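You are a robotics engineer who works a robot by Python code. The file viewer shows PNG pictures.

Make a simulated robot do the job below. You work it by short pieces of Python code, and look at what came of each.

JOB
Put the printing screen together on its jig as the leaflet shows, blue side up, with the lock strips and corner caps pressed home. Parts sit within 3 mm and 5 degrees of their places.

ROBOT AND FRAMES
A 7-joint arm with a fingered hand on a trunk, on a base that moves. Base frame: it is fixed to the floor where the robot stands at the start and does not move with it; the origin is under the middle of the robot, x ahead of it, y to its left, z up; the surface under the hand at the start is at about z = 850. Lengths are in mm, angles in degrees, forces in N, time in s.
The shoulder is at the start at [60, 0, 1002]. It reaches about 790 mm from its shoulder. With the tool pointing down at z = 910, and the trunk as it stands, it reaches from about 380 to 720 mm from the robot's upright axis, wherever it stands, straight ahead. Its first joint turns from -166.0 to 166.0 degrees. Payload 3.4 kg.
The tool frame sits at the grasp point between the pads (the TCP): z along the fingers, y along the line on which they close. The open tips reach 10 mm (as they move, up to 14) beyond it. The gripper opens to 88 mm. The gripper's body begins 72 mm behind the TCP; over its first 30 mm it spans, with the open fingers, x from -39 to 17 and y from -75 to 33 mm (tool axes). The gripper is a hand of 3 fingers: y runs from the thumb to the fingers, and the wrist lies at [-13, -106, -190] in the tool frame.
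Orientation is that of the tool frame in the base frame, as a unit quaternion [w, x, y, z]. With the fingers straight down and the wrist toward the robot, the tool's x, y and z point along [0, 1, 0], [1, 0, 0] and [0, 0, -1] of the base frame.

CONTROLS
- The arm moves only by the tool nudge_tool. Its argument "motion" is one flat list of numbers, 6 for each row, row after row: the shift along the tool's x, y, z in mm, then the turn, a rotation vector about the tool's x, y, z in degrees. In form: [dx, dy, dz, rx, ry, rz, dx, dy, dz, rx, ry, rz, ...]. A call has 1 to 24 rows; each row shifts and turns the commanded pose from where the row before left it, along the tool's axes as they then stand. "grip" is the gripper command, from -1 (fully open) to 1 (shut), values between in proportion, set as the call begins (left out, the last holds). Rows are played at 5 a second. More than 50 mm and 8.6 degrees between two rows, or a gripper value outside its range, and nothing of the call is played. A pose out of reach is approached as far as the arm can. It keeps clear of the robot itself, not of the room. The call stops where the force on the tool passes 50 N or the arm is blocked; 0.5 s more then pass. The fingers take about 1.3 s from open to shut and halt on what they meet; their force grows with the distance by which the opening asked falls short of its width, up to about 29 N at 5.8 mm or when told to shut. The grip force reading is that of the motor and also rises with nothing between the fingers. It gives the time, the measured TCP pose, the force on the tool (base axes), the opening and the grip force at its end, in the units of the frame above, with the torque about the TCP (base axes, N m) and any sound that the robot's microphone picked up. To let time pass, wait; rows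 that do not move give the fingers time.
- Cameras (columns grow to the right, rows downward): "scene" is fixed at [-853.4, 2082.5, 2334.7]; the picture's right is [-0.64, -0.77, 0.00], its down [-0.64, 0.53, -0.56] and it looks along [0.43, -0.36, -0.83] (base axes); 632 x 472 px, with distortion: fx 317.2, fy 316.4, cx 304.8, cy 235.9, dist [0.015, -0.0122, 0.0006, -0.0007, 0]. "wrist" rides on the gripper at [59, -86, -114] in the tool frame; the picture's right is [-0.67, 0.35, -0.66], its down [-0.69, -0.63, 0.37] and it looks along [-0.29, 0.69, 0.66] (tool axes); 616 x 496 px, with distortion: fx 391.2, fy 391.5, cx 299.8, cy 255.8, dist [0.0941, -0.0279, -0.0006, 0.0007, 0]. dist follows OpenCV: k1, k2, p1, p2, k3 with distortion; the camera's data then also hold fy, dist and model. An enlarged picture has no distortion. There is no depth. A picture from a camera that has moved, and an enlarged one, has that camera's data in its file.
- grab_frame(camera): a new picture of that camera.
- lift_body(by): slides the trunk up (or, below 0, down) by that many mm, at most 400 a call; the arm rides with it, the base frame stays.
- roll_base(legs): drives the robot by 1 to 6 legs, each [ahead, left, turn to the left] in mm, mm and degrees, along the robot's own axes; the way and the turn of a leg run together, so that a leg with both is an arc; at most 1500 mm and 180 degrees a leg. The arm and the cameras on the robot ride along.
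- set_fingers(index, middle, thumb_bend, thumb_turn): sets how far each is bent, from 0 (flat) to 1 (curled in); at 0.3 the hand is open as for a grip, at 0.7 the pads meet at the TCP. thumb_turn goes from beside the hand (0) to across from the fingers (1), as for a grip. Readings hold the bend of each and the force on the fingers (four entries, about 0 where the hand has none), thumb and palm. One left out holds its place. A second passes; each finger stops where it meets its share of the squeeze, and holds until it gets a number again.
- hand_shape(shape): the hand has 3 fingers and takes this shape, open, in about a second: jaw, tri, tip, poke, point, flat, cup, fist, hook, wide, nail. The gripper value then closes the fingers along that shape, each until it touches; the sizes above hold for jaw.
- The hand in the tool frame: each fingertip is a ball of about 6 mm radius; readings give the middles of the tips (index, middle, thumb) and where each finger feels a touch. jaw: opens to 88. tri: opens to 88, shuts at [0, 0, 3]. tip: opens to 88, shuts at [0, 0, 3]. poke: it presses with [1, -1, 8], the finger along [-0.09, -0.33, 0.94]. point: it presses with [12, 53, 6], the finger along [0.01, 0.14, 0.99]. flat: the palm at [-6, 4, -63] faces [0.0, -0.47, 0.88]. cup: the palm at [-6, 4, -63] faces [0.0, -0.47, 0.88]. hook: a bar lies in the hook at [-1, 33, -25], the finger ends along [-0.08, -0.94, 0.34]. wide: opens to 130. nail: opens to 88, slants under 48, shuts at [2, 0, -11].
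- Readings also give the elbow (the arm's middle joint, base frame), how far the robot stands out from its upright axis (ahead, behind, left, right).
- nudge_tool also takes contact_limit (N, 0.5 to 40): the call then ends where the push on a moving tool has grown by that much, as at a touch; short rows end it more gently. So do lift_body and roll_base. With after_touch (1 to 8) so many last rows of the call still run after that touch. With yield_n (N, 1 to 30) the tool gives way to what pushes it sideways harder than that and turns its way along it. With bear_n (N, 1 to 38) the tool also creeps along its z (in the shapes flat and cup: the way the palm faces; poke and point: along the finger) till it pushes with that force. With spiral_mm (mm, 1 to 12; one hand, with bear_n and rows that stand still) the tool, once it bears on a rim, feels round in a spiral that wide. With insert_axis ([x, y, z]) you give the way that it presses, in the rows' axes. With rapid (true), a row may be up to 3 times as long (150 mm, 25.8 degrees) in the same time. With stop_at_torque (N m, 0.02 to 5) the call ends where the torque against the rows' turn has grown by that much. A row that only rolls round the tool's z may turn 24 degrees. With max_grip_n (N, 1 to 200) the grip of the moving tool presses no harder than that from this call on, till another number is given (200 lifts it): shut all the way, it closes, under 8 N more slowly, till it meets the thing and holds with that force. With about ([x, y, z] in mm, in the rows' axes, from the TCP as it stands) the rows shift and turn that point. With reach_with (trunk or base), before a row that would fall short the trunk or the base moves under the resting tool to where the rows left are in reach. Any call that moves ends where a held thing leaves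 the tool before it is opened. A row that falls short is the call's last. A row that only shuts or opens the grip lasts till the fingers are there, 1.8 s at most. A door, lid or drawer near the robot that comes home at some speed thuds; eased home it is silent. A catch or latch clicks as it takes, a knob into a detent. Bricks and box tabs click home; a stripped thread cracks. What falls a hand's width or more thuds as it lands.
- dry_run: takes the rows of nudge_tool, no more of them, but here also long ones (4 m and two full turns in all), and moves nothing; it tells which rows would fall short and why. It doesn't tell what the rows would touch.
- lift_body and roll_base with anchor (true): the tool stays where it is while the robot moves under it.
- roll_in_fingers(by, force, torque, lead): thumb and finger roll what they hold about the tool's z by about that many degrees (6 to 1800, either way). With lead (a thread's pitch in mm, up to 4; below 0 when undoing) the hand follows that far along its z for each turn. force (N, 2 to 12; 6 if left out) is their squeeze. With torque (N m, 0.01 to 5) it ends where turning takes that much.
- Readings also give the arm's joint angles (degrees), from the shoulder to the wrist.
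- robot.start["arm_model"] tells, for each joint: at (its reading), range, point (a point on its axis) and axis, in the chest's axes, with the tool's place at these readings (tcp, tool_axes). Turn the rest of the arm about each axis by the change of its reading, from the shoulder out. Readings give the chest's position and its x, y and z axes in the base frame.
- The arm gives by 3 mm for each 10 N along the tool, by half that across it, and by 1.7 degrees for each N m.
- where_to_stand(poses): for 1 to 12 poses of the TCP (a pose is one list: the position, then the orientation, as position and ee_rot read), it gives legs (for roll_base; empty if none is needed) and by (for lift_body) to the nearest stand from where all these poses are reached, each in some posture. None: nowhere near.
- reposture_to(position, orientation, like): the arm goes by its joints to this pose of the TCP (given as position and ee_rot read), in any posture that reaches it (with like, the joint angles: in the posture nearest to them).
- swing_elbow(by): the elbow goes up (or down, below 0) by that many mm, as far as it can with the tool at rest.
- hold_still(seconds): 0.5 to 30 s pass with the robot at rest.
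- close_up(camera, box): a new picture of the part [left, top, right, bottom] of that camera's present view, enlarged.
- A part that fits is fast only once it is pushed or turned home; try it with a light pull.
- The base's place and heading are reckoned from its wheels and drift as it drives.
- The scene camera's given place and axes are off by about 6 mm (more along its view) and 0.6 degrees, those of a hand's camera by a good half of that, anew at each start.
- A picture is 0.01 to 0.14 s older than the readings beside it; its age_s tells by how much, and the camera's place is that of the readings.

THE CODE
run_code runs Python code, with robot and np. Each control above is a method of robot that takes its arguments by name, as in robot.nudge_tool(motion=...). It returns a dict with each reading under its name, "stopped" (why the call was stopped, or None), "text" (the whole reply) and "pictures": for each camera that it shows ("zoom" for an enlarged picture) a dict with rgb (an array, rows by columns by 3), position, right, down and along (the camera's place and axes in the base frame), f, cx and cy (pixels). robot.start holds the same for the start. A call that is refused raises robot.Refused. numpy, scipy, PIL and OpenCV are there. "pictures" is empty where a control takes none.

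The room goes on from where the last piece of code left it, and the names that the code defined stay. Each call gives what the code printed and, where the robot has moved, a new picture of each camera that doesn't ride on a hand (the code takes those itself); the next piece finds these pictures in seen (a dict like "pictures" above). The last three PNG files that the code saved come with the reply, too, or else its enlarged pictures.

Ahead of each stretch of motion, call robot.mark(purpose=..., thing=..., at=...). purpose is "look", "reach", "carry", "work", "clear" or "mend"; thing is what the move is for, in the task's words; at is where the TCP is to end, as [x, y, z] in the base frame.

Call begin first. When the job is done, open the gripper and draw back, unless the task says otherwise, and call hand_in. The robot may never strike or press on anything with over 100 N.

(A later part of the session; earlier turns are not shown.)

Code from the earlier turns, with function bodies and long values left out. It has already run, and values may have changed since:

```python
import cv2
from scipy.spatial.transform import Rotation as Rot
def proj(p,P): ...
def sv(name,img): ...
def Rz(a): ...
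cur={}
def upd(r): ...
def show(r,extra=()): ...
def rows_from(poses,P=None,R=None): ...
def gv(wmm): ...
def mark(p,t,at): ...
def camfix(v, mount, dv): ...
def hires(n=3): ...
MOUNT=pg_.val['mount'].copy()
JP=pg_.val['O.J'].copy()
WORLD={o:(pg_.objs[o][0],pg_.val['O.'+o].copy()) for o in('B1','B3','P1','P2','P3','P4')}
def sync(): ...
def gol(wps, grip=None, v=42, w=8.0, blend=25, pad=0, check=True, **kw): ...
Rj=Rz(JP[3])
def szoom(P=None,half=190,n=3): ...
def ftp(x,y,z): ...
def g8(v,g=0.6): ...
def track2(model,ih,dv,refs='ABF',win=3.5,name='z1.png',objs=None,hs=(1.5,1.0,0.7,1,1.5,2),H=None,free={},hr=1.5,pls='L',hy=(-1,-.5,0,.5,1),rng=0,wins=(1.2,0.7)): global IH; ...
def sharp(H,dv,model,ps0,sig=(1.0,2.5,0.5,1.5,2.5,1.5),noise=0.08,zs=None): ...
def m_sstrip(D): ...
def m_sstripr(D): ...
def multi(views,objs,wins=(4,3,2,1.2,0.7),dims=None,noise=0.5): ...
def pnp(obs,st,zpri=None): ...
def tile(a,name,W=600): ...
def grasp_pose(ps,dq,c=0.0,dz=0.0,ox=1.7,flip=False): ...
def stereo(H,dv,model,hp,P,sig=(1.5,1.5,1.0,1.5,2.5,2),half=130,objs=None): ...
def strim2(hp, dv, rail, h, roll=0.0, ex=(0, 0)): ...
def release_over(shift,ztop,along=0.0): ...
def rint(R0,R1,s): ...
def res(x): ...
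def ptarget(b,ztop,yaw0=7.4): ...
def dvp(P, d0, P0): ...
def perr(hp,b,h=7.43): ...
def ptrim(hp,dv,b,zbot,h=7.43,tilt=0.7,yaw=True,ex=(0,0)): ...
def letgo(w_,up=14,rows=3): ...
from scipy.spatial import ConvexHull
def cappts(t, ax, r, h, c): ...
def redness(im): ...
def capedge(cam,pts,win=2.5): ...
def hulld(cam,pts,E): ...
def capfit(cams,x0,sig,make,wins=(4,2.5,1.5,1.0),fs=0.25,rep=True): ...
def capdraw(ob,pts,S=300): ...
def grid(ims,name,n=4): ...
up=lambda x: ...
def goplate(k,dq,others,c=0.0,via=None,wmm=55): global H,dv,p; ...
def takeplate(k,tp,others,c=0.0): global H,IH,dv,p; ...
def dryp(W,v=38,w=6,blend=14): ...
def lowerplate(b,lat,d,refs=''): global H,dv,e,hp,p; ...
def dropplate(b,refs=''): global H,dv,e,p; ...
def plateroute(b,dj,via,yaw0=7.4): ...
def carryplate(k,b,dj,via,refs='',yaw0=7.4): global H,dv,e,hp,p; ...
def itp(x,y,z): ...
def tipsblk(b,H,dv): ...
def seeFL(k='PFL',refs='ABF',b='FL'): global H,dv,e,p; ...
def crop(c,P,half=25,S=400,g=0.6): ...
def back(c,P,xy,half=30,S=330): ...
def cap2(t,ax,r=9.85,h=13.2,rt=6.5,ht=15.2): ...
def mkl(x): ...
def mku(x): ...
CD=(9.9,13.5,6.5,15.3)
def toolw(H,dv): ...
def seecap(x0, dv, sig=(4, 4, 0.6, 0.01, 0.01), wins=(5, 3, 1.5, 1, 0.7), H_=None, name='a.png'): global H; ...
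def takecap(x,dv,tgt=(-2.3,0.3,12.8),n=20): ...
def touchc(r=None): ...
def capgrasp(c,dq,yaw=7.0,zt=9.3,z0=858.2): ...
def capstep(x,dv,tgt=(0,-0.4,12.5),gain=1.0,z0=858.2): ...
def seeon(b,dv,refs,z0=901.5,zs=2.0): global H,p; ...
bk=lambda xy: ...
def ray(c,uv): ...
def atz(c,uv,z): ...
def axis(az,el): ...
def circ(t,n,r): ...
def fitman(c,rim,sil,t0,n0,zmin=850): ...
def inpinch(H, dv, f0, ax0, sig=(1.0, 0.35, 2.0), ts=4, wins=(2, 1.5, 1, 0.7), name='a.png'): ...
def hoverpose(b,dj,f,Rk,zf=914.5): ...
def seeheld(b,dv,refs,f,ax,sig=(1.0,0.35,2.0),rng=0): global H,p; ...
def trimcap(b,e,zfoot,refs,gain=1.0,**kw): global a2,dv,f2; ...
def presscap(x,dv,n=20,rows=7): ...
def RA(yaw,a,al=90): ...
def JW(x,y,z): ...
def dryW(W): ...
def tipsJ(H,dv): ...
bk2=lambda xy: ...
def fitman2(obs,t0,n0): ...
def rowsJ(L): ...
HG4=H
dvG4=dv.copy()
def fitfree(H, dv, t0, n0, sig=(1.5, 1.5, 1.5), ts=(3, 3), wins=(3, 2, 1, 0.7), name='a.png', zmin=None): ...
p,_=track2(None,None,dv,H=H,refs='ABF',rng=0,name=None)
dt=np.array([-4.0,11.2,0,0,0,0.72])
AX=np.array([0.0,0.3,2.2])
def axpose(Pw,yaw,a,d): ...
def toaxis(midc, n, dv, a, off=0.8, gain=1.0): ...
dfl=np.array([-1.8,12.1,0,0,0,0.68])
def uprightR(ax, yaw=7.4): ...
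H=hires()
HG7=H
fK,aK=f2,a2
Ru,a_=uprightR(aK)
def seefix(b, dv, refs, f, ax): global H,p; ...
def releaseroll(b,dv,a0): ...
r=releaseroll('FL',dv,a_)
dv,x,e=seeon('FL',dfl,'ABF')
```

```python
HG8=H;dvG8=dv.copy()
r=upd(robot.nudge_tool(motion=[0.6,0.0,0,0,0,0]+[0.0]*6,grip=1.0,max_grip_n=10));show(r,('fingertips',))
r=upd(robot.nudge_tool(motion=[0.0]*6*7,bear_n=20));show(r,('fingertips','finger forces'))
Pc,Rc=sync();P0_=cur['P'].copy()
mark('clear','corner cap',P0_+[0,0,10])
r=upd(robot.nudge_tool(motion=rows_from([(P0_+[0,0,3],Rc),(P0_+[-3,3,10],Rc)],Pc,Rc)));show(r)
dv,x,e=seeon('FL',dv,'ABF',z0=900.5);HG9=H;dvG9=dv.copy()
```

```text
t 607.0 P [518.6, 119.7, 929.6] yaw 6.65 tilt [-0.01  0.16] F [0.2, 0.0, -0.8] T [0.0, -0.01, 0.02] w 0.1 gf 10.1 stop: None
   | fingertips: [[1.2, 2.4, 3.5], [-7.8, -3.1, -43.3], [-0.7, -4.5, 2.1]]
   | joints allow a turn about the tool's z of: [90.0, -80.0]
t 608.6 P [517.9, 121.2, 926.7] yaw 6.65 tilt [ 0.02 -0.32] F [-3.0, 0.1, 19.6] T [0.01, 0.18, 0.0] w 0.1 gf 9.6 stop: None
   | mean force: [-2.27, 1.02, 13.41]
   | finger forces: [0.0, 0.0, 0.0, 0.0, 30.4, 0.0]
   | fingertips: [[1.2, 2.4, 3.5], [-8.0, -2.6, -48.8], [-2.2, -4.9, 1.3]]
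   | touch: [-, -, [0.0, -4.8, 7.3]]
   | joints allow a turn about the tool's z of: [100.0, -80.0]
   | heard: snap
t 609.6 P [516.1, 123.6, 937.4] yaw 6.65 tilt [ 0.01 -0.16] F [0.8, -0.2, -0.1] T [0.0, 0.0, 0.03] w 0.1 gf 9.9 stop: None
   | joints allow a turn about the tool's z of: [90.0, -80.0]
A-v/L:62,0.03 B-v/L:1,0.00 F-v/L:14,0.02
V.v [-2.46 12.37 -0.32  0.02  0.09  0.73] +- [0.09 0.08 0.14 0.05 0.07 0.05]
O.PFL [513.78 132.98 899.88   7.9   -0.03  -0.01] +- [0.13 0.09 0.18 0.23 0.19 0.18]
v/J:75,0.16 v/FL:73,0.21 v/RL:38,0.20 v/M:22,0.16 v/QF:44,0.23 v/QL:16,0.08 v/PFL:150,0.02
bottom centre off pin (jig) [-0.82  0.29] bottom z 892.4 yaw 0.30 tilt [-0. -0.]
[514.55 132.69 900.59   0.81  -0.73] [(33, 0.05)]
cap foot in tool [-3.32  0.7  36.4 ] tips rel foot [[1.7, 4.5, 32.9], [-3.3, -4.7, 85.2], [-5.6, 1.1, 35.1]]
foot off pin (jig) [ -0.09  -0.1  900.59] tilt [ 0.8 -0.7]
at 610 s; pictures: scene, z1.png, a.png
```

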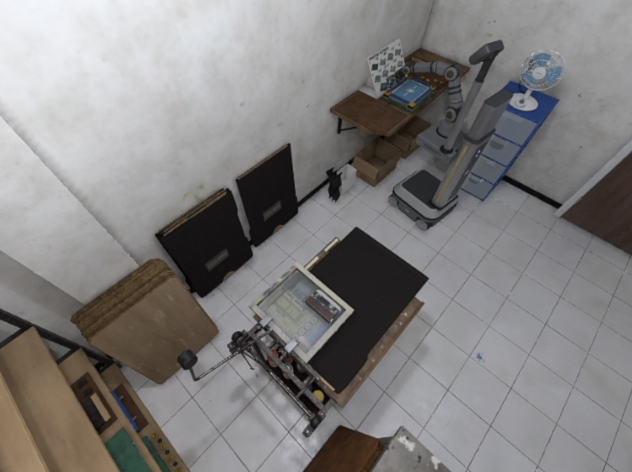

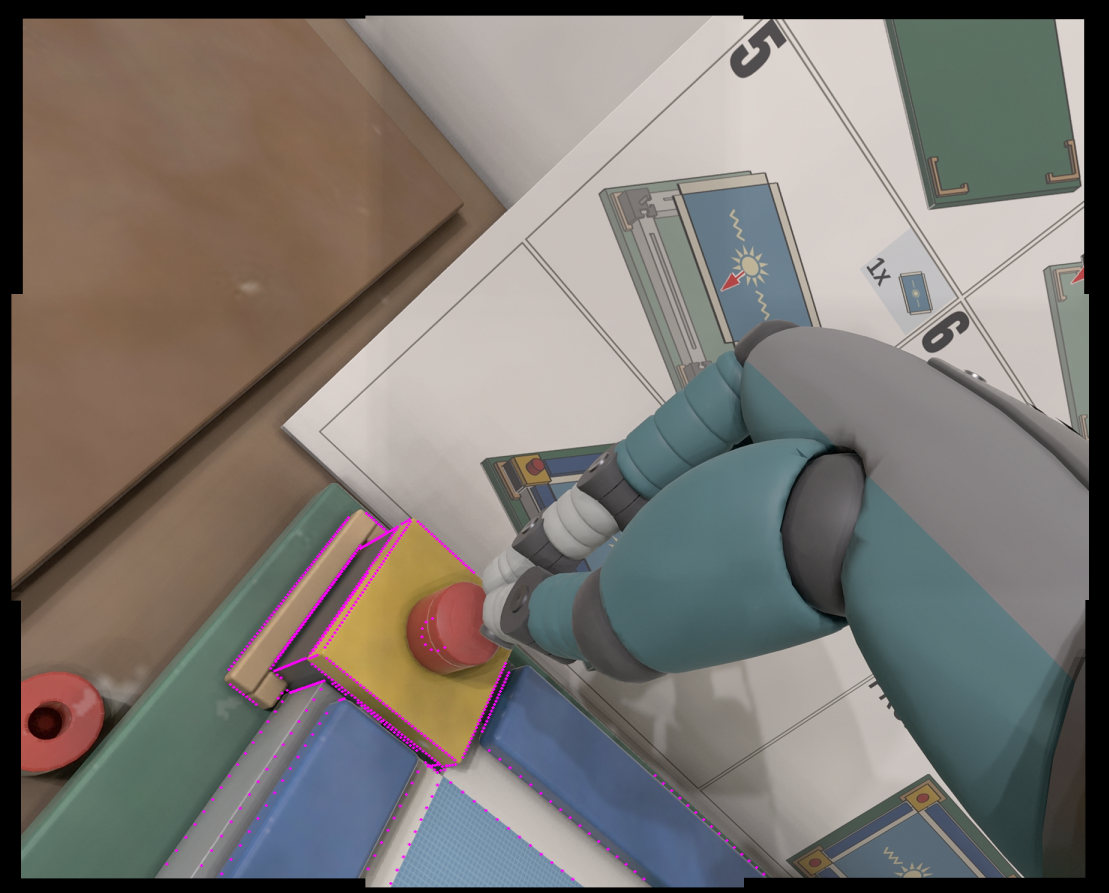

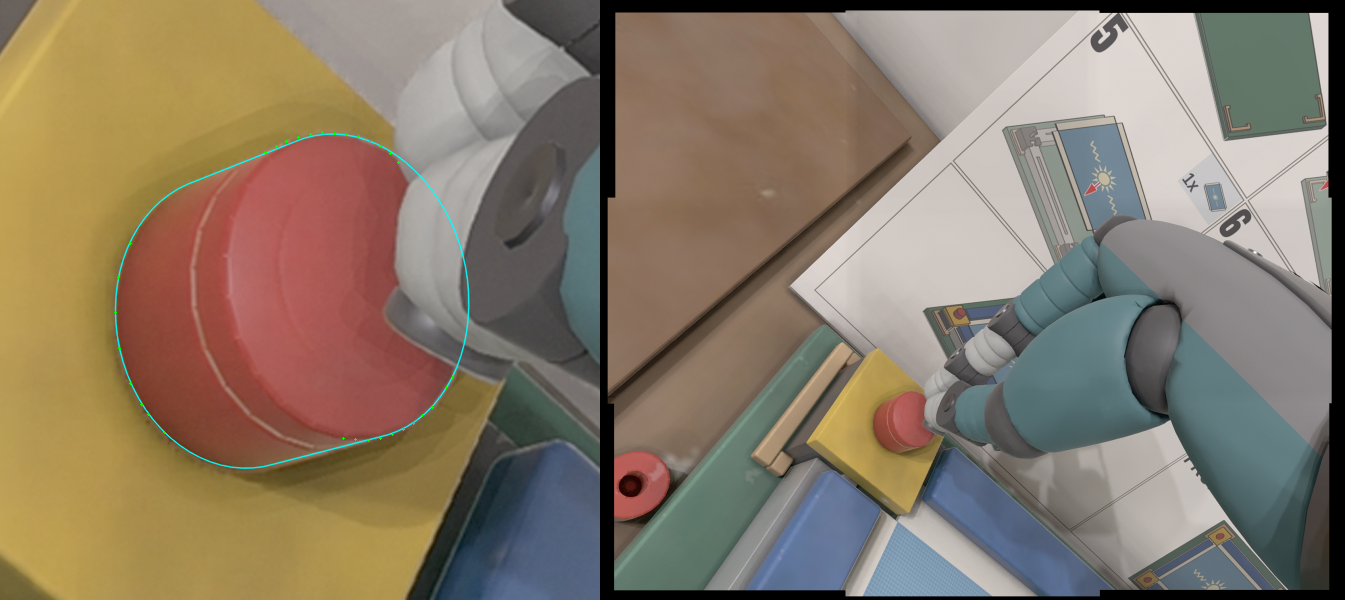

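```python
cs=[camfix(HG9,MOUNT,dvG9),camfix(HG7,MOUNT,dt),camfix(HG4,MOUNT,dvG4)]
P0=JW(58,206,860)
sv('a.png',np.hstack([crop(c,P0,22,450) for c in cs]))
```

```text
at 610 s; pictures: a.png
```

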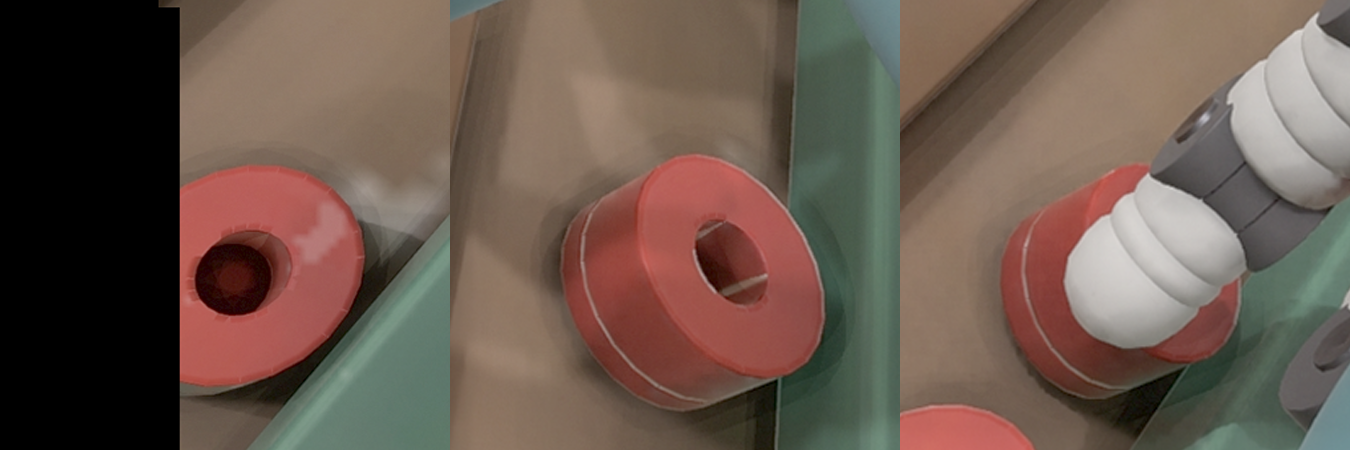

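```python
def mkA(x):
    n=np.r_[x[3:5],1.0];n/=np.linalg.norm(n);return cap2(x[:3]+7*n,-n,*CD)
x,ob=capfit(cs,np.r_[JW(60,205,858.3),0.0,0.0],(3,3,1,0.3,0.3),mkA,wins=(4,3,2,1,0.7))
nA=np.r_[x[3:5],1.0];nA/=np.linalg.norm(nA);mA=x[:3];print(mA,Rj.T@(mA-JP[:3]),nA,Rj.T@nA,mkA(x)[:,2].min())
grid(capdraw(ob,mkA(x),450),'a.png',3)
```

```text
[461.06 179.58 851.65  -5.88  -1.65] [(8, 0.1), (10, 0.13), (17, 0.07)]
[461.06 179.58 851.65] [ 62.67 202.71 -16.38] [-0.95 -0.27  0.16] [-0.98 -0.14  0.16] 840.9101121906658
at 610 s; pictures: a.png
```

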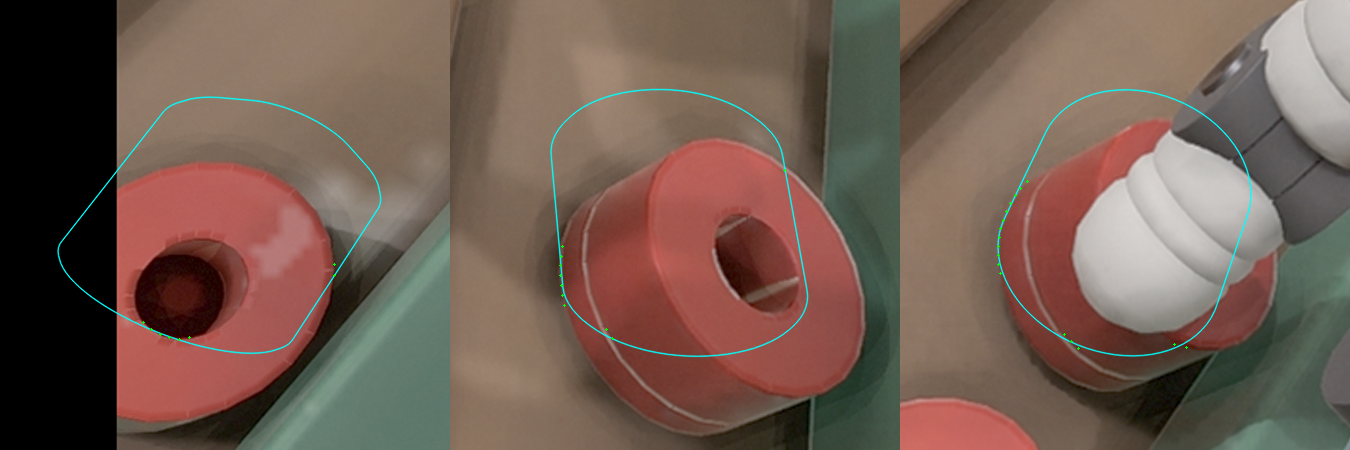

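```python
h0=atz(cs[0],back(cs[0],P0,(243,274),22,450),865.3);h1=atz(cs[1],back(cs[1],P0,(281,262),22,450),865.3);print(h0,h1)
x,ob=capfit(cs,np.r_[h0[:2],858.3,0.0,0.0],(1,1,0.5,0.03,0.03),mkA,wins=(1.5,1,0.7))
nA=np.r_[x[3:5],1.0];nA/=np.linalg.norm(nA);mA=x[:3];print(mA,Rj.T@(mA-JP[:3]),nA,Rj.T@nA,mkA(x)[:,2].min())
grid(capdraw(ob,mkA(x),450),'a.png',3)
```

```text
[453.13 177.72 865.3 ] [452.38 178.94 865.3 ]
[453.82 177.91 856.69   0.01  -0.03] [(50, 0.12), (51, 0.18), (44, 0.2)]
[453.82 177.91 856.69] [ 55.27 201.99 -11.34] [ 0.01 -0.03  1.  ] [ 0.   -0.03  1.  ] 848.2209693864712
at 610 s; pictures: a.png
```

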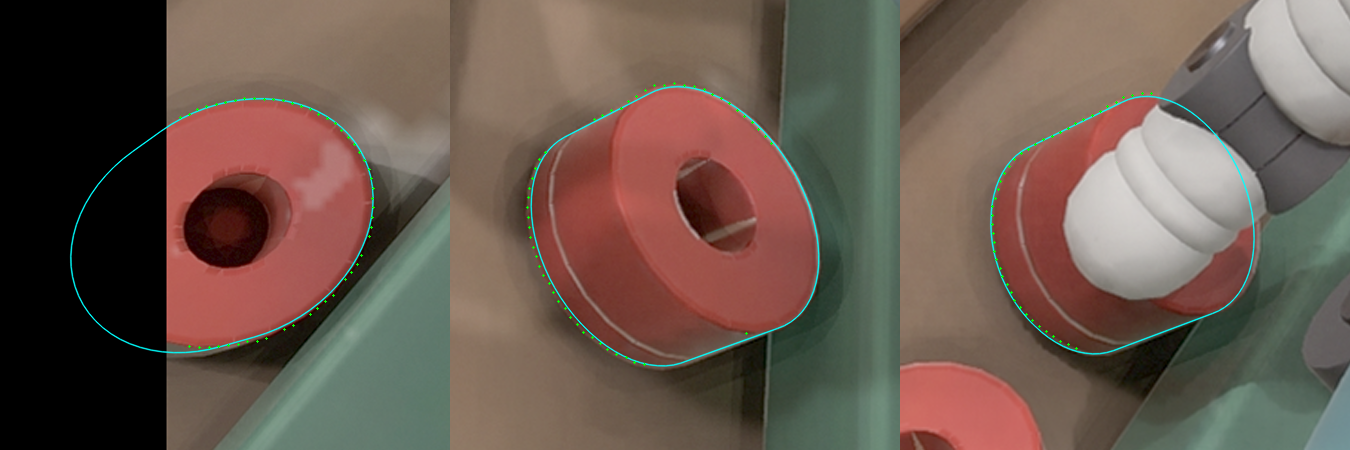

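```python
mA=np.array([453.2,178.1,858.3]);dg=np.array([-2.3,11.2,0,0,0,0.68])
Pa,Ra=axpose(np.r_[mA[:2],859.6],5.5,10,dg)
Pc,Rc=sync()
W=[(Pc+Rj@[-14,22,4],RA(6,2)),(Pa+Rj@[4,-3,48],RA(5,6)),(Pa+Rj@[0,0.5,30],Ra),(Pa+Rj@[0,0.5,17],Ra)]
print(dryp(W,v=20,w=5,blend=8))
mark('reach','corner cap',Pa)
r=gol(W,v=20,w=5,blend=8,grip=gv(31));print(r['fingertips'])
H=hires();p,_=track2(None,None,dg,H=H,refs='ABF',rng=0,name=None);dv=p.val['V.v'].copy();print(tipsJ(H,dv))
tA2,nA2=fitfree(H,dv,mA+[0,0,7],[0,0,1],ts=(0.3,0.3),sig=(1.5,1.5,0.3))
```

```text
('every row is in reach', 7)
t 611.4 P [455.9, 166.0, 879.5] yaw 4.97 tilt [10.03  0.92] F [-0.7, 0.4, -0.2] T [-0.04, -0.05, -0.03] w 32.5 gf 0.1 stop: None
   | joints allow a turn about the tool's z of: [130.0, -130.0]
   aim [455.17 166.99 878.77] rows 7 joints [11.5, 16.6, 25.5, 109.4, -5.1, 17.8, 11.7]
[[-0.2, 20.4, 2.7], [-7.2, -3.0, -40.6], [0.0, -21.8, 1.7]]
A-v/L:69,0.02 B-v/L:2,0.01 F-v/L:28,0.01
V.v [-2.26 10.79  0.28 -0.01 -0.11  0.63] +- [0.36 0.18 0.23 0.06 0.08 0.08]
v/J:11,0.05 v/RL:14,0.17 v/M:18,0.19 v/QL:15,0.32
[[ 75.4 200.5 877.2]
 [ 51.5 186.9 918.6]
 [ 33.3 201.9 878.2]]
[453.16 178.11 858.24  -0.01   0.  ] [(56, 0.05)]
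mid [453.2 178.1 858.2] jig [ 54.6 202.3] n [0. 0. 1.] az 78.4 from up 0.0 zmin 849.9 | tool mid [-2.45 -0.47 21.54] n [ 0.17  0.   -0.98]
at 611 s; pictures: scene, a.png
```

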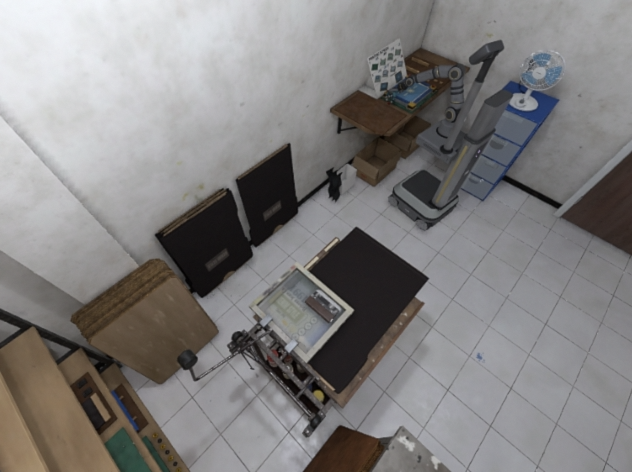

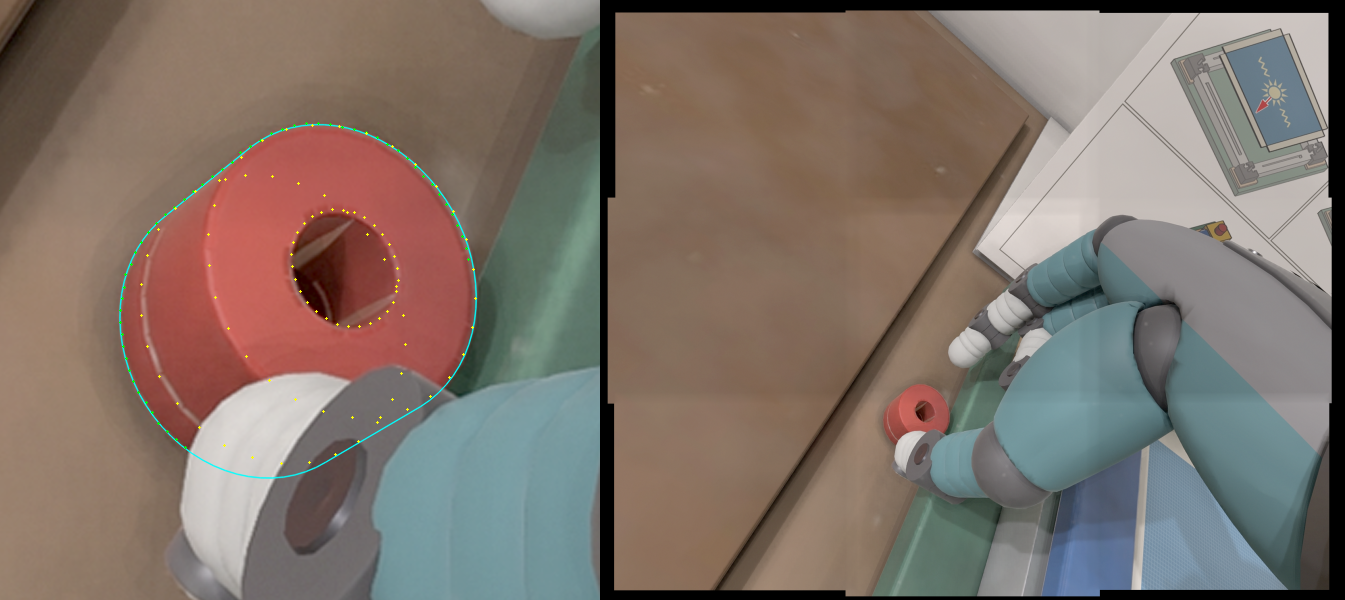

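```python
r=upd(robot.nudge_tool(motion=rowsJ([(0.2,1.2,-4.2)]+[(0,0,-4.6)]*3),contact_limit=2.5));show(r,('finger forces','fingertips'))
H=hires();p,_=track2(None,None,dv,H=H,refs='ABF',rng=0,name=None);dv=p.val['V.v'].copy();print(tipsJ(H,dv))
tA2,nA2=fitfree(H,dv,mA+[0,0,7],[0,0,1],ts=(0.3,0.3),sig=(1.5,1.5,0.3))
```

```text
t 612.7 P [455.2, 168.3, 860.7] yaw 4.97 tilt [10.03  0.92] F [-0.9, 0.6, -0.1] T [0.02, 0.01, 0.03] w 32.5 gf 0.1 stop: None
   | finger forces: [0.0, 0.1, 0.0, 0.1, 0.0, 0.0]
   | fingertips: [[-0.2, 20.4, 2.7], [-7.2, -3.0, -40.6], [0.0, -21.8, 1.7]]
   | joints allow a turn about the tool's z of: [130.0, -140.0]
A-v/L:60,0.01 B-v/L:2,0.01 F-v/L:34,0.02
V.v [-2.2  10.97 -0.11  0.01 -0.07  0.68] +- [0.39 0.21 0.22 0.06 0.08 0.09]
v/RL:17,0.06 v/QL:20,0.28
[[ 74.9 203.  858. ]
 [ 51.  189.3 899.4]
 [ 32.7 204.4 859. ]]
[453.17 178.16 858.25  -0.01   0.01] [(51, 0.04)]
mid [453.2 178.2 858.3] jig [ 54.7 202.3] n [0. 0. 1.] az 41.8 from up 0.0 zmin 850.0 | tool mid [-1.43  0.21  2.25] n [ 0.17  0.   -0.98]
at 613 s; pictures: scene, a.png
```

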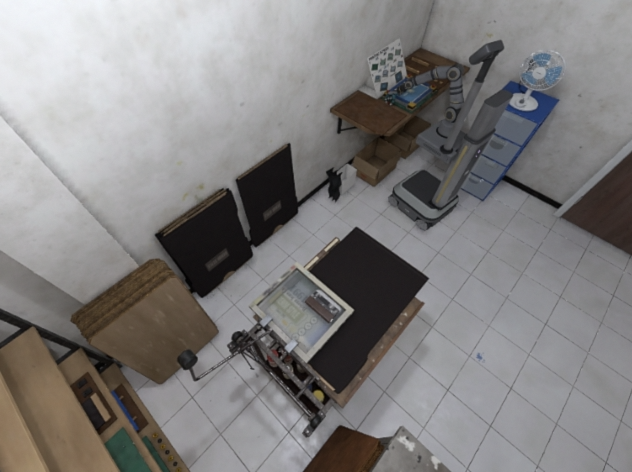

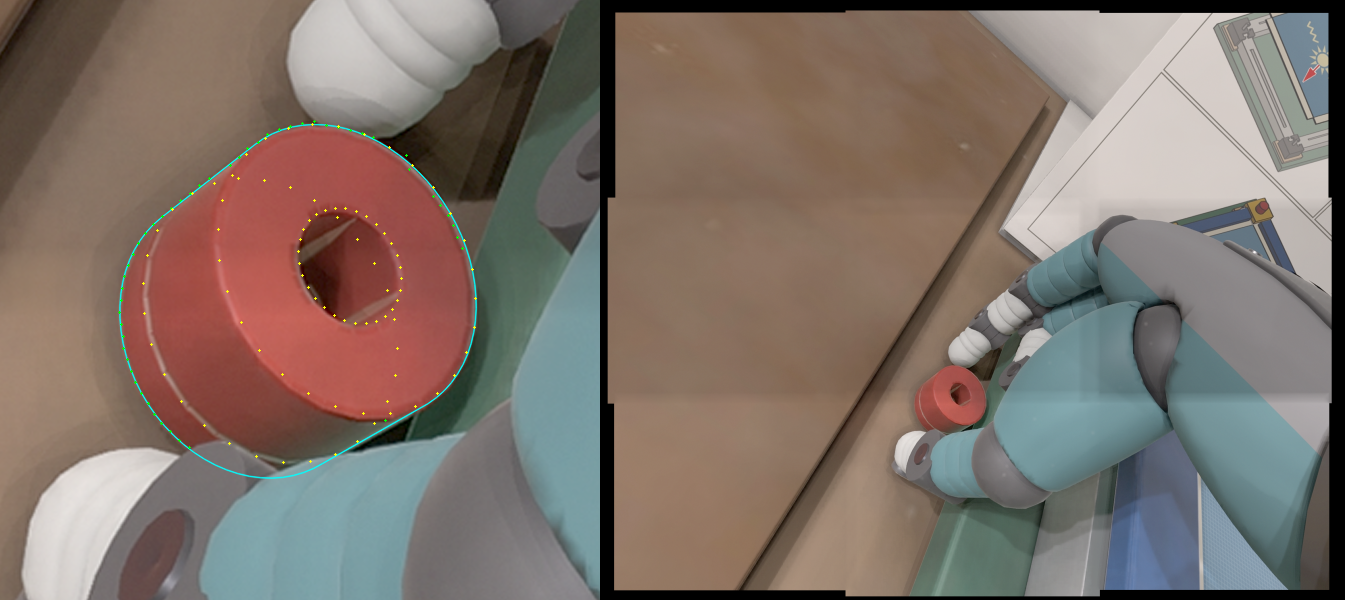

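```python
r=upd(robot.nudge_tool(motion=[-1.4,0.5,-1.5,0,0,0]));show(r,('finger forces','fingertips'))
H=hires();p,_=track2(None,None,dv,H=H,refs='ABF',rng=0,name=None);dv=p.val['V.v'].copy();print(tipsJ(H,dv))
tA2,nA2=fitfree(H,dv,mA+[0,0,7],[0,0,1],ts=(0.3,0.3),sig=(1.5,1.5,0.3))
```

```text
t 613.4 P [455.6, 166.0, 861.3] yaw 4.98 tilt [9.95 1.  ] F [-0.3, 0.1, 0.4] T [0.01, -0.04, -0.04] w 32.5 gf 0.1 stop: None
   | finger forces: [0.0, 0.1, 0.1, 0.0, 0.1, 0.0]
   | fingertips: [[-0.2, 20.4, 2.7], [-7.2, -3.0, -40.6], [0.0, -21.8, 1.7]]
   | joints allow a turn about the tool's z of: [130.0, -140.0]
A-v/L:60,0.01 B-v/L:2,0.01 F-v/L:34,0.02
V.v [-2.94 11.68  0.13  0.04 -0.09  0.67] +- [0.38 0.2  0.24 0.06 0.09 0.09]
v/RL:17,0.20 v/QL:10,0.09
[[ 74.4 201.7 858.8]
 [ 50.5 188.  900.3]
 [ 32.2 203.1 859.9]]
[453.08 177.96 858.26  -0.01   0.01] [(52, 0.04)]
mid [453.1 178.  858.3] jig [ 54.5 202.1] n [0. 0. 1.] az 47.3 from up 0.0 zmin 850.0 | tool mid [-0.48  0.57  3.23] n [ 0.17 -0.   -0.98]
at 613 s; pictures: scene, a.png
```

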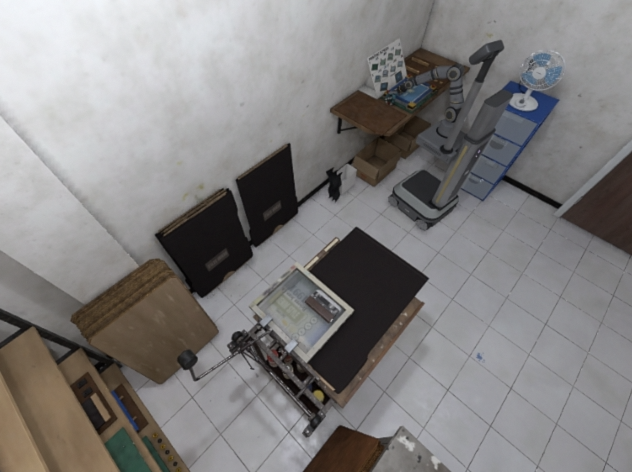

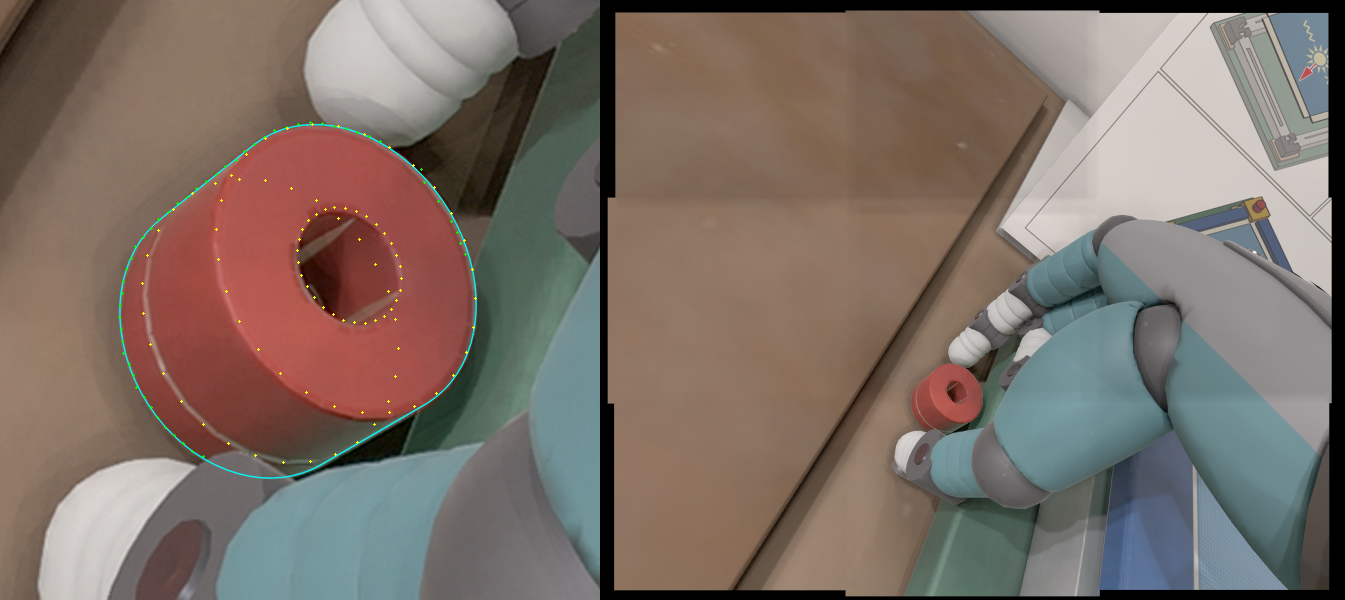

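```python
r=upd(robot.nudge_tool(motion=[0.0]*6,grip=1.0,max_grip_n=6));show(r,('finger forces','fingertips'))
H=hires();R,t=toolw(H,dv)
tA2,nA2=fitfree(H,dv,t+R@[0,-0.3,1.9]+[0,0,7],[0,0,1],ts=(4,4),sig=(0.5,1.5,1.2))
```

```text
t 614.9 P [455.7, 165.8, 861.5] yaw 4.97 tilt [10.03  0.92] F [-0.1, -0.6, -0.1] T [0.01, -0.03, -0.03] w 16.9 gf 3.4 stop: None
   | mean force: [-0.05, 0.06, 0.29]
   | finger forces: [2.8, 0.0, 0.0, 0.0, 2.7, 0.0]
   | fingertips: [[-0.1, 13.6, 3.3], [-7.9, -2.8, -43.1], [-0.1, -14.2, 2.0]]
   | touch: [[-1.3, 10.1, 3.2], -, [-1.9, -10.1, 2.4]]
   | joints allow a turn about the tool's z of: [130.0, -140.0]
[452.36 177.54 858.84  -0.04   0.59] [(42, 0.1)]
mid [452.4 177.5 858.8] jig [ 53.8 201.8] n [0.01 0.   1.  ] az 4.3 from up 0.6 zmin 850.5 | tool mid [-0.58 -0.28  2.84] n [ 0.17  0.01 -0.98]
at 615 s; pictures: scene, a.png
```

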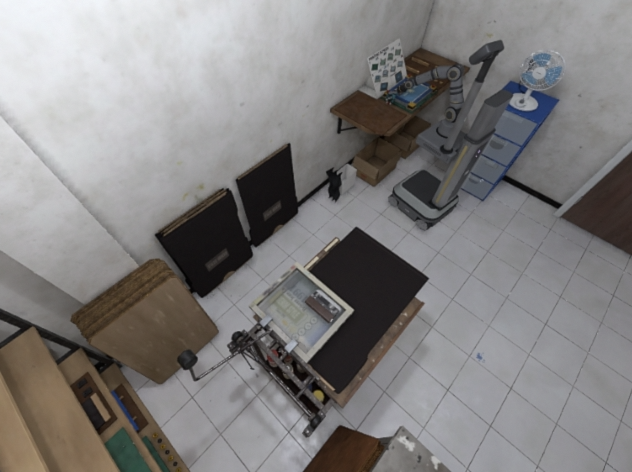

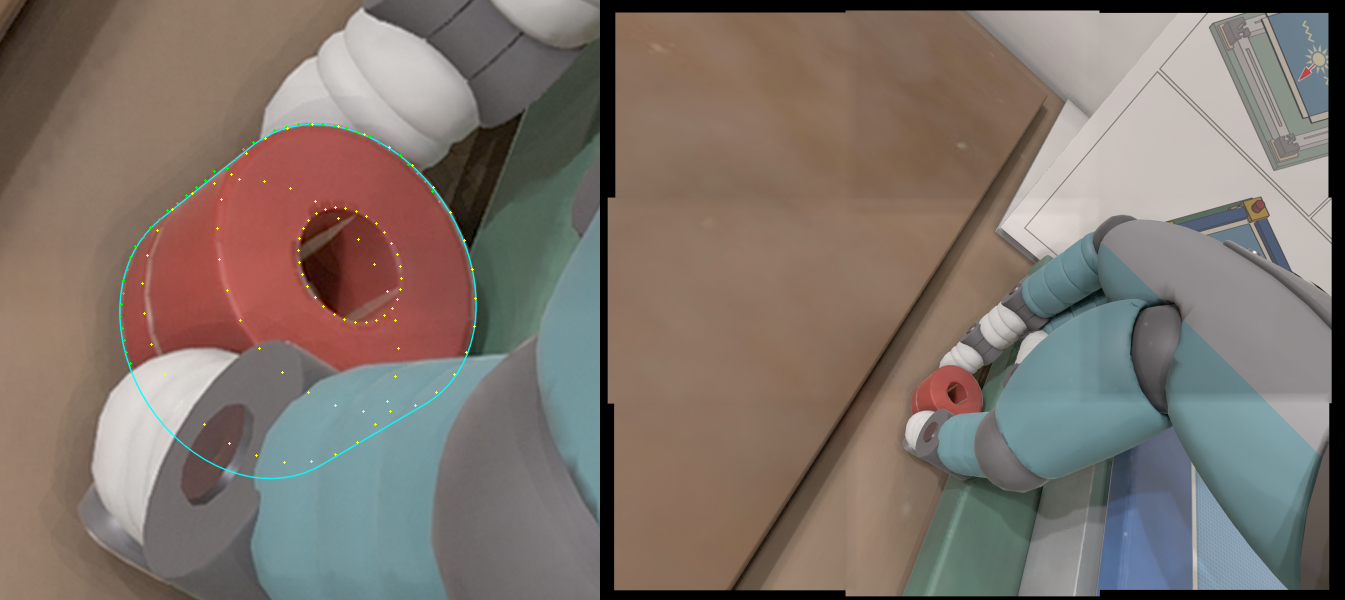

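```python
TS=JW(30,296,868.1);Pc,Rc=sync()
W=[(Pc+Rj@[0,1,8],Rc),(Pc+Rj@[-1,6,24],RA(5.5,3)),axpose(JW(38,262,896),7,-30,dt),axpose(TS+[0,-3,16],7.4,-50,dt),axpose(TS+[0,0,7.5],7.4,-52,dt)]
print(dryp(W,v=20,w=6,blend=8))
mark('mend','corner cap',W[-1][0]-[0,0,7])
r=gol(W,v=20,w=6,blend=8,contact_limit=None) if False else gol(W,v=20,w=6,blend=8);print(r['fingertips'],r['finger forces'])
H=hires();R,t=toolw(H,dt);nT=np.array([0.17,0.01,-0.98])
tA2,nA2=fitfree(H,dt,t+R@(np.array([-0.5,-0.3,2.2])+7*nT),R@nT,ts=(5,5),sig=(1,1,1))
z2=szoom((400,330,880),130,n=4);sv('b.png',cv2.resize(g8(z2,0.7),None,fx=1.3,fy=1.3,interpolation=cv2.INTER_CUBIC))
```

```text
('every row is in reach', 12)
t 617.8 P [420.3, 259.3, 877.6] yaw 6.64 tilt [-51.48  -5.92] F [0.7, 0.1, 0.2] T [0.0, 0.0, -0.01] w 17.2 gf 2.8 stop: None
   | touch: [[-0.8, 9.8, 3.0], -, [-2.4, -9.2, 1.8]]
   | joints allow a turn about the tool's z of: [70.0, -110.0]
   aim [420.07 258.33 876.95] rows 12 joints [-46.4, 38.3, 3.0, 86.5, -68.2, 72.2, 55.7]
[[-0.1, 13.6, 3.3], [-7.1, -2.9, -45.5], [-0.1, -14.2, 2.0]] [2.9, 0.0, 0.1, 0.1, 2.5, 0.0]
[418.27 265.44 876.31  -0.24  -1.66] [(44, 0.04)]
mid [418.3 265.4 876.3] jig [ 31.4 293.4] n [-0.07  0.87  0.48] az 94.7 from up 61.4 zmin 864.7 | tool mid [-2.13  1.28  4.57] n [ 0.17  0.04 -0.99]
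at 618 s; pictures: scene, a.png, b.png
```

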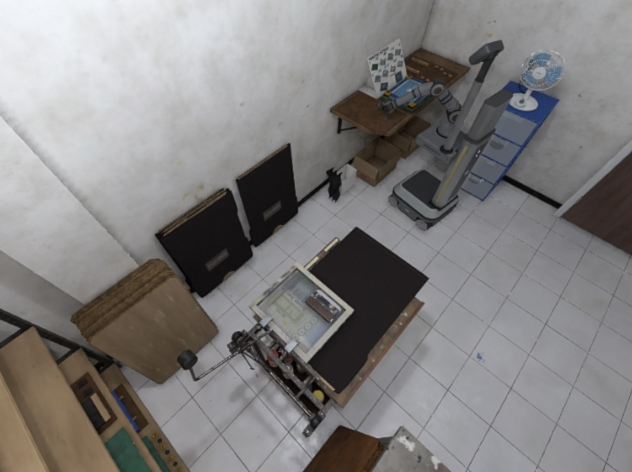

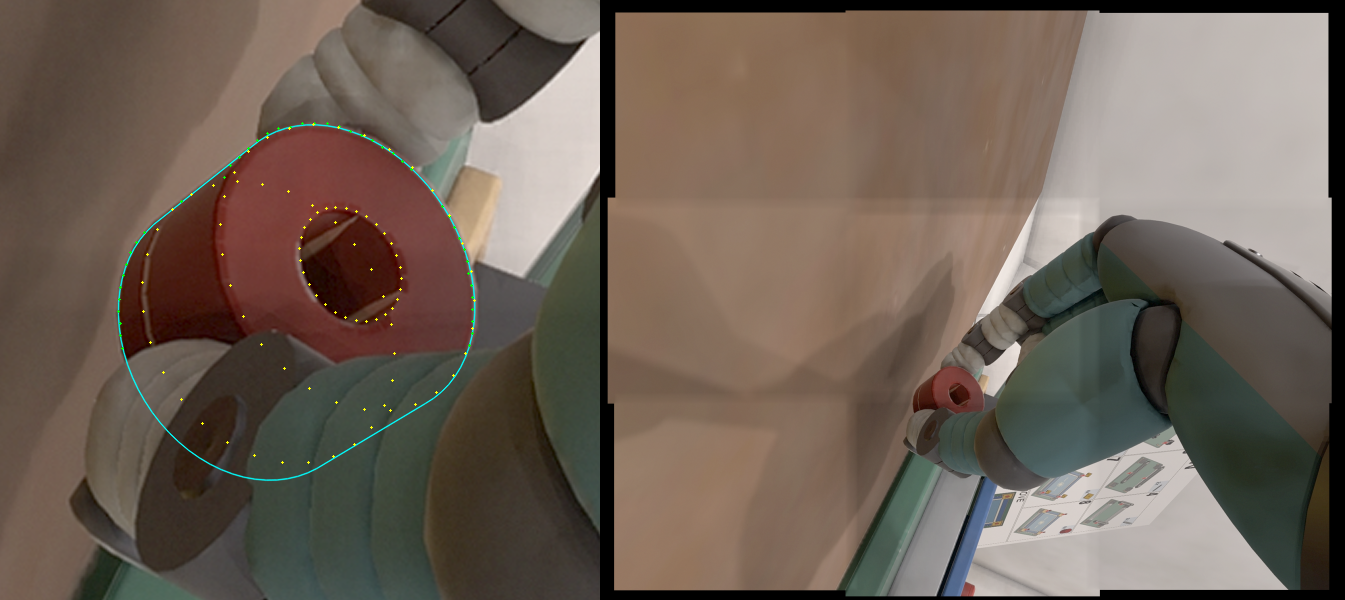

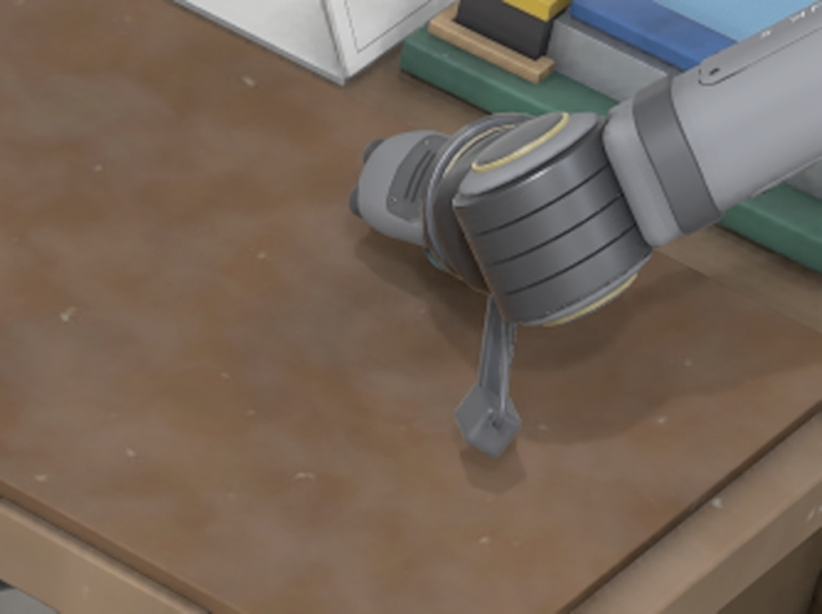

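```python
Pc,Rc=sync();o=Rc@np.array([0,0,2.6]);ps=[];acc=np.zeros(3)
for i,(d,da) in enumerate([((0,0.5,-3),-1.5),((0,0.8,-2.4),-3),((0,1.5,-1.0),-3),((0,2,-0.7),-3),((0,2,-0.6),-3),((0,1.5,-0.4),-3)]):
    acc=acc+Rj@np.array(d,float);dR=Rot.from_rotvec(Rc[:,1]*da,degrees=True).as_matrix();ps.append((Pc+o+acc-dR@o,dR@Rc))
print((ps[-1][1][:,2]).round(2))
r=upd(robot.nudge_tool(motion=rows_from(ps,Pc,Rc),contact_limit=3));show(r,('finger forces','fingertips'))
H=hires();R,t=toolw(H,dt);HG10=H
sv('a.png',crop(camfix(H,MOUNT,dt),t+R@[-1,0,3],24,800))
```

```text
[ 0.1  -0.81 -0.57]
t 619.5 P [418.7, 266.5, 869.4] yaw 6.60 tilt [-55.01  -6.38] F [0.2, -0.4, 0.7] T [-0.02, 0.03, -0.04] w 17.0 gf 2.8 stop: None
   | finger forces: [2.6, 0.1, 0.0, 0.1, 2.5, 0.0]
   | fingertips: [[-0.1, 13.6, 3.3], [-7.1, -2.9, -45.5], [-0.1, -14.2, 2.0]]
   | touch: [[-0.9, 9.5, 2.4], -, [-2.1, -9.4, 2.6]]
   | joints allow a turn about the tool's z of: [70.0, -100.0]
at 620 s; pictures: scene, a.png
```

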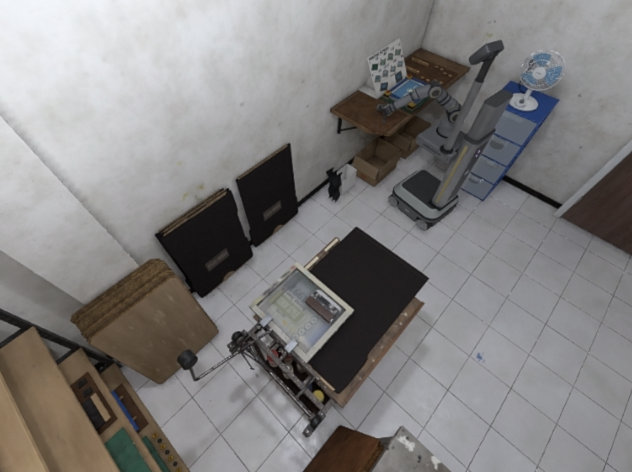

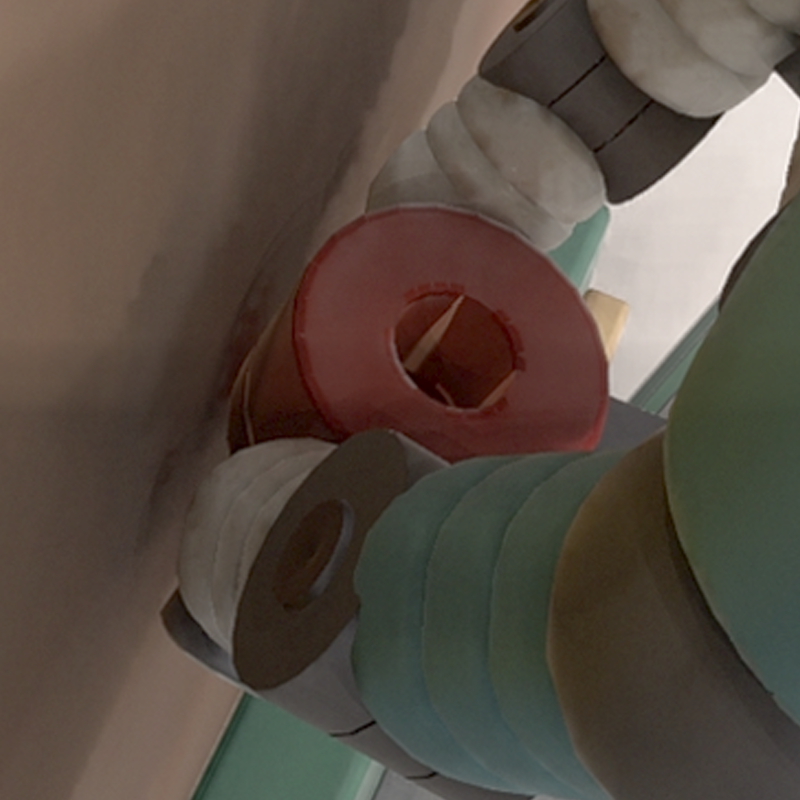

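```python
n0=axis(96,12)
tA2,nA2=fitfree(H,dt,t+R@np.array([-1.5,0.5,3.5])+7*n0,n0,ts=(10,4),sig=(1,1,1),wins=(4,3,2,1,0.7))
```

```text
[415.81 273.7  869.58   0.65  -0.11] [(44, 0.07)]
mid [415.8 273.7 869.6] jig [ 30.  301.9] n [-0.1   0.98  0.2 ] az 95.9 from up 78.6 zmin 858.7 | tool mid [-2.23  0.53  3.21] n [ 0.4   0.03 -0.92]
at 620 s; pictures: a.png
```

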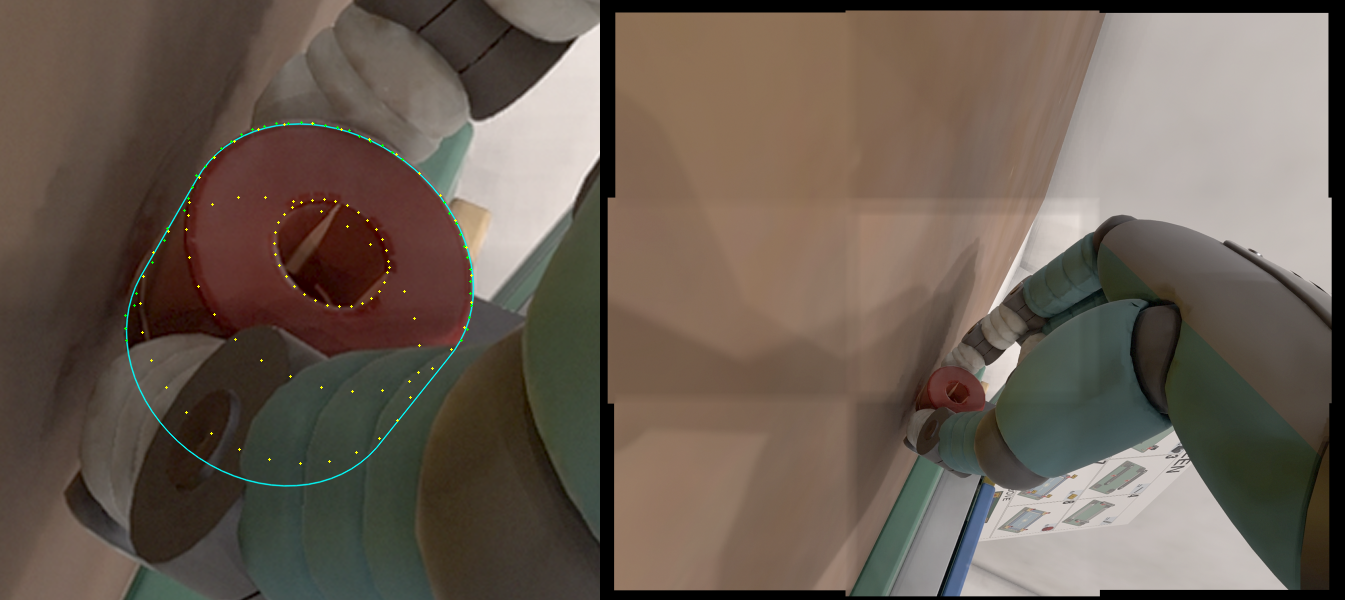

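```python
mid=tA2-7*nA2+Rj@[0,1.8,0];mid[2]=868.1
Pc,Rc=sync()
ps=[(Pc,Rc),(Pc,Rc)]
A0=Pc+Rz(dt[5])@Rc@AX+dt[:3]
n=13
for i in range(1,n+1):
    s=i/n;a=-55+s*100;c=A0+(mid-A0)*min(1,2*s)+[0,0,3.5*min(1,4*s)]
    ps.append(axpose(c,7.0,a,dt))
mark('reach','corner cap',ps[-1][0])
m=rows_from(ps,Pc,Rc);print(robot.dry_run(motion=m)['text'][:30])
r=upd(robot.nudge_tool(motion=m,grip=gv(32)));show(r,('fingertips','joint angles'))
H=hires();n0=axis(96,0)
tA2,nA2=fitfree(H,dt,mid+7*n0,n0,ts=(0.3,10),sig=(4,3,1.2),wins=(6,4,2,1,0.7))
```

```text
every row is in reach
fingerti
t 624.2 P [420.3, 262.2, 874.9] yaw 6.32 tilt [44.5   4.95] F [-0.1, 0.5, 1.6] T [0.01, 0.0, -0.02] w 31.8 gf 0.0 stop: None
   | fingertips: [[0.5, 22.8, 3.7], [-7.4, -2.9, -40.4], [-0.5, -22.3, 1.7]]
   | joint angles: [48.4, 43.1, 70.3, 118.6, 2.8, 1.7, 4.5]
   | joints allow a turn about the tool's z of: [170.0, -190.0]
[420.45 278.87 868.86   5.63   1.39] [(54, 0.07)]
mid [420.5 278.9 868.9] jig [ 35.3 306.4] n [-0.13  0.99 -0.1 ] az 97.4 from up 95.6 zmin 858.3 | tool mid [-0.48  5.08  7.45] n [ 0.64 -0.01  0.77]
at 624 s; pictures: scene, a.png
```

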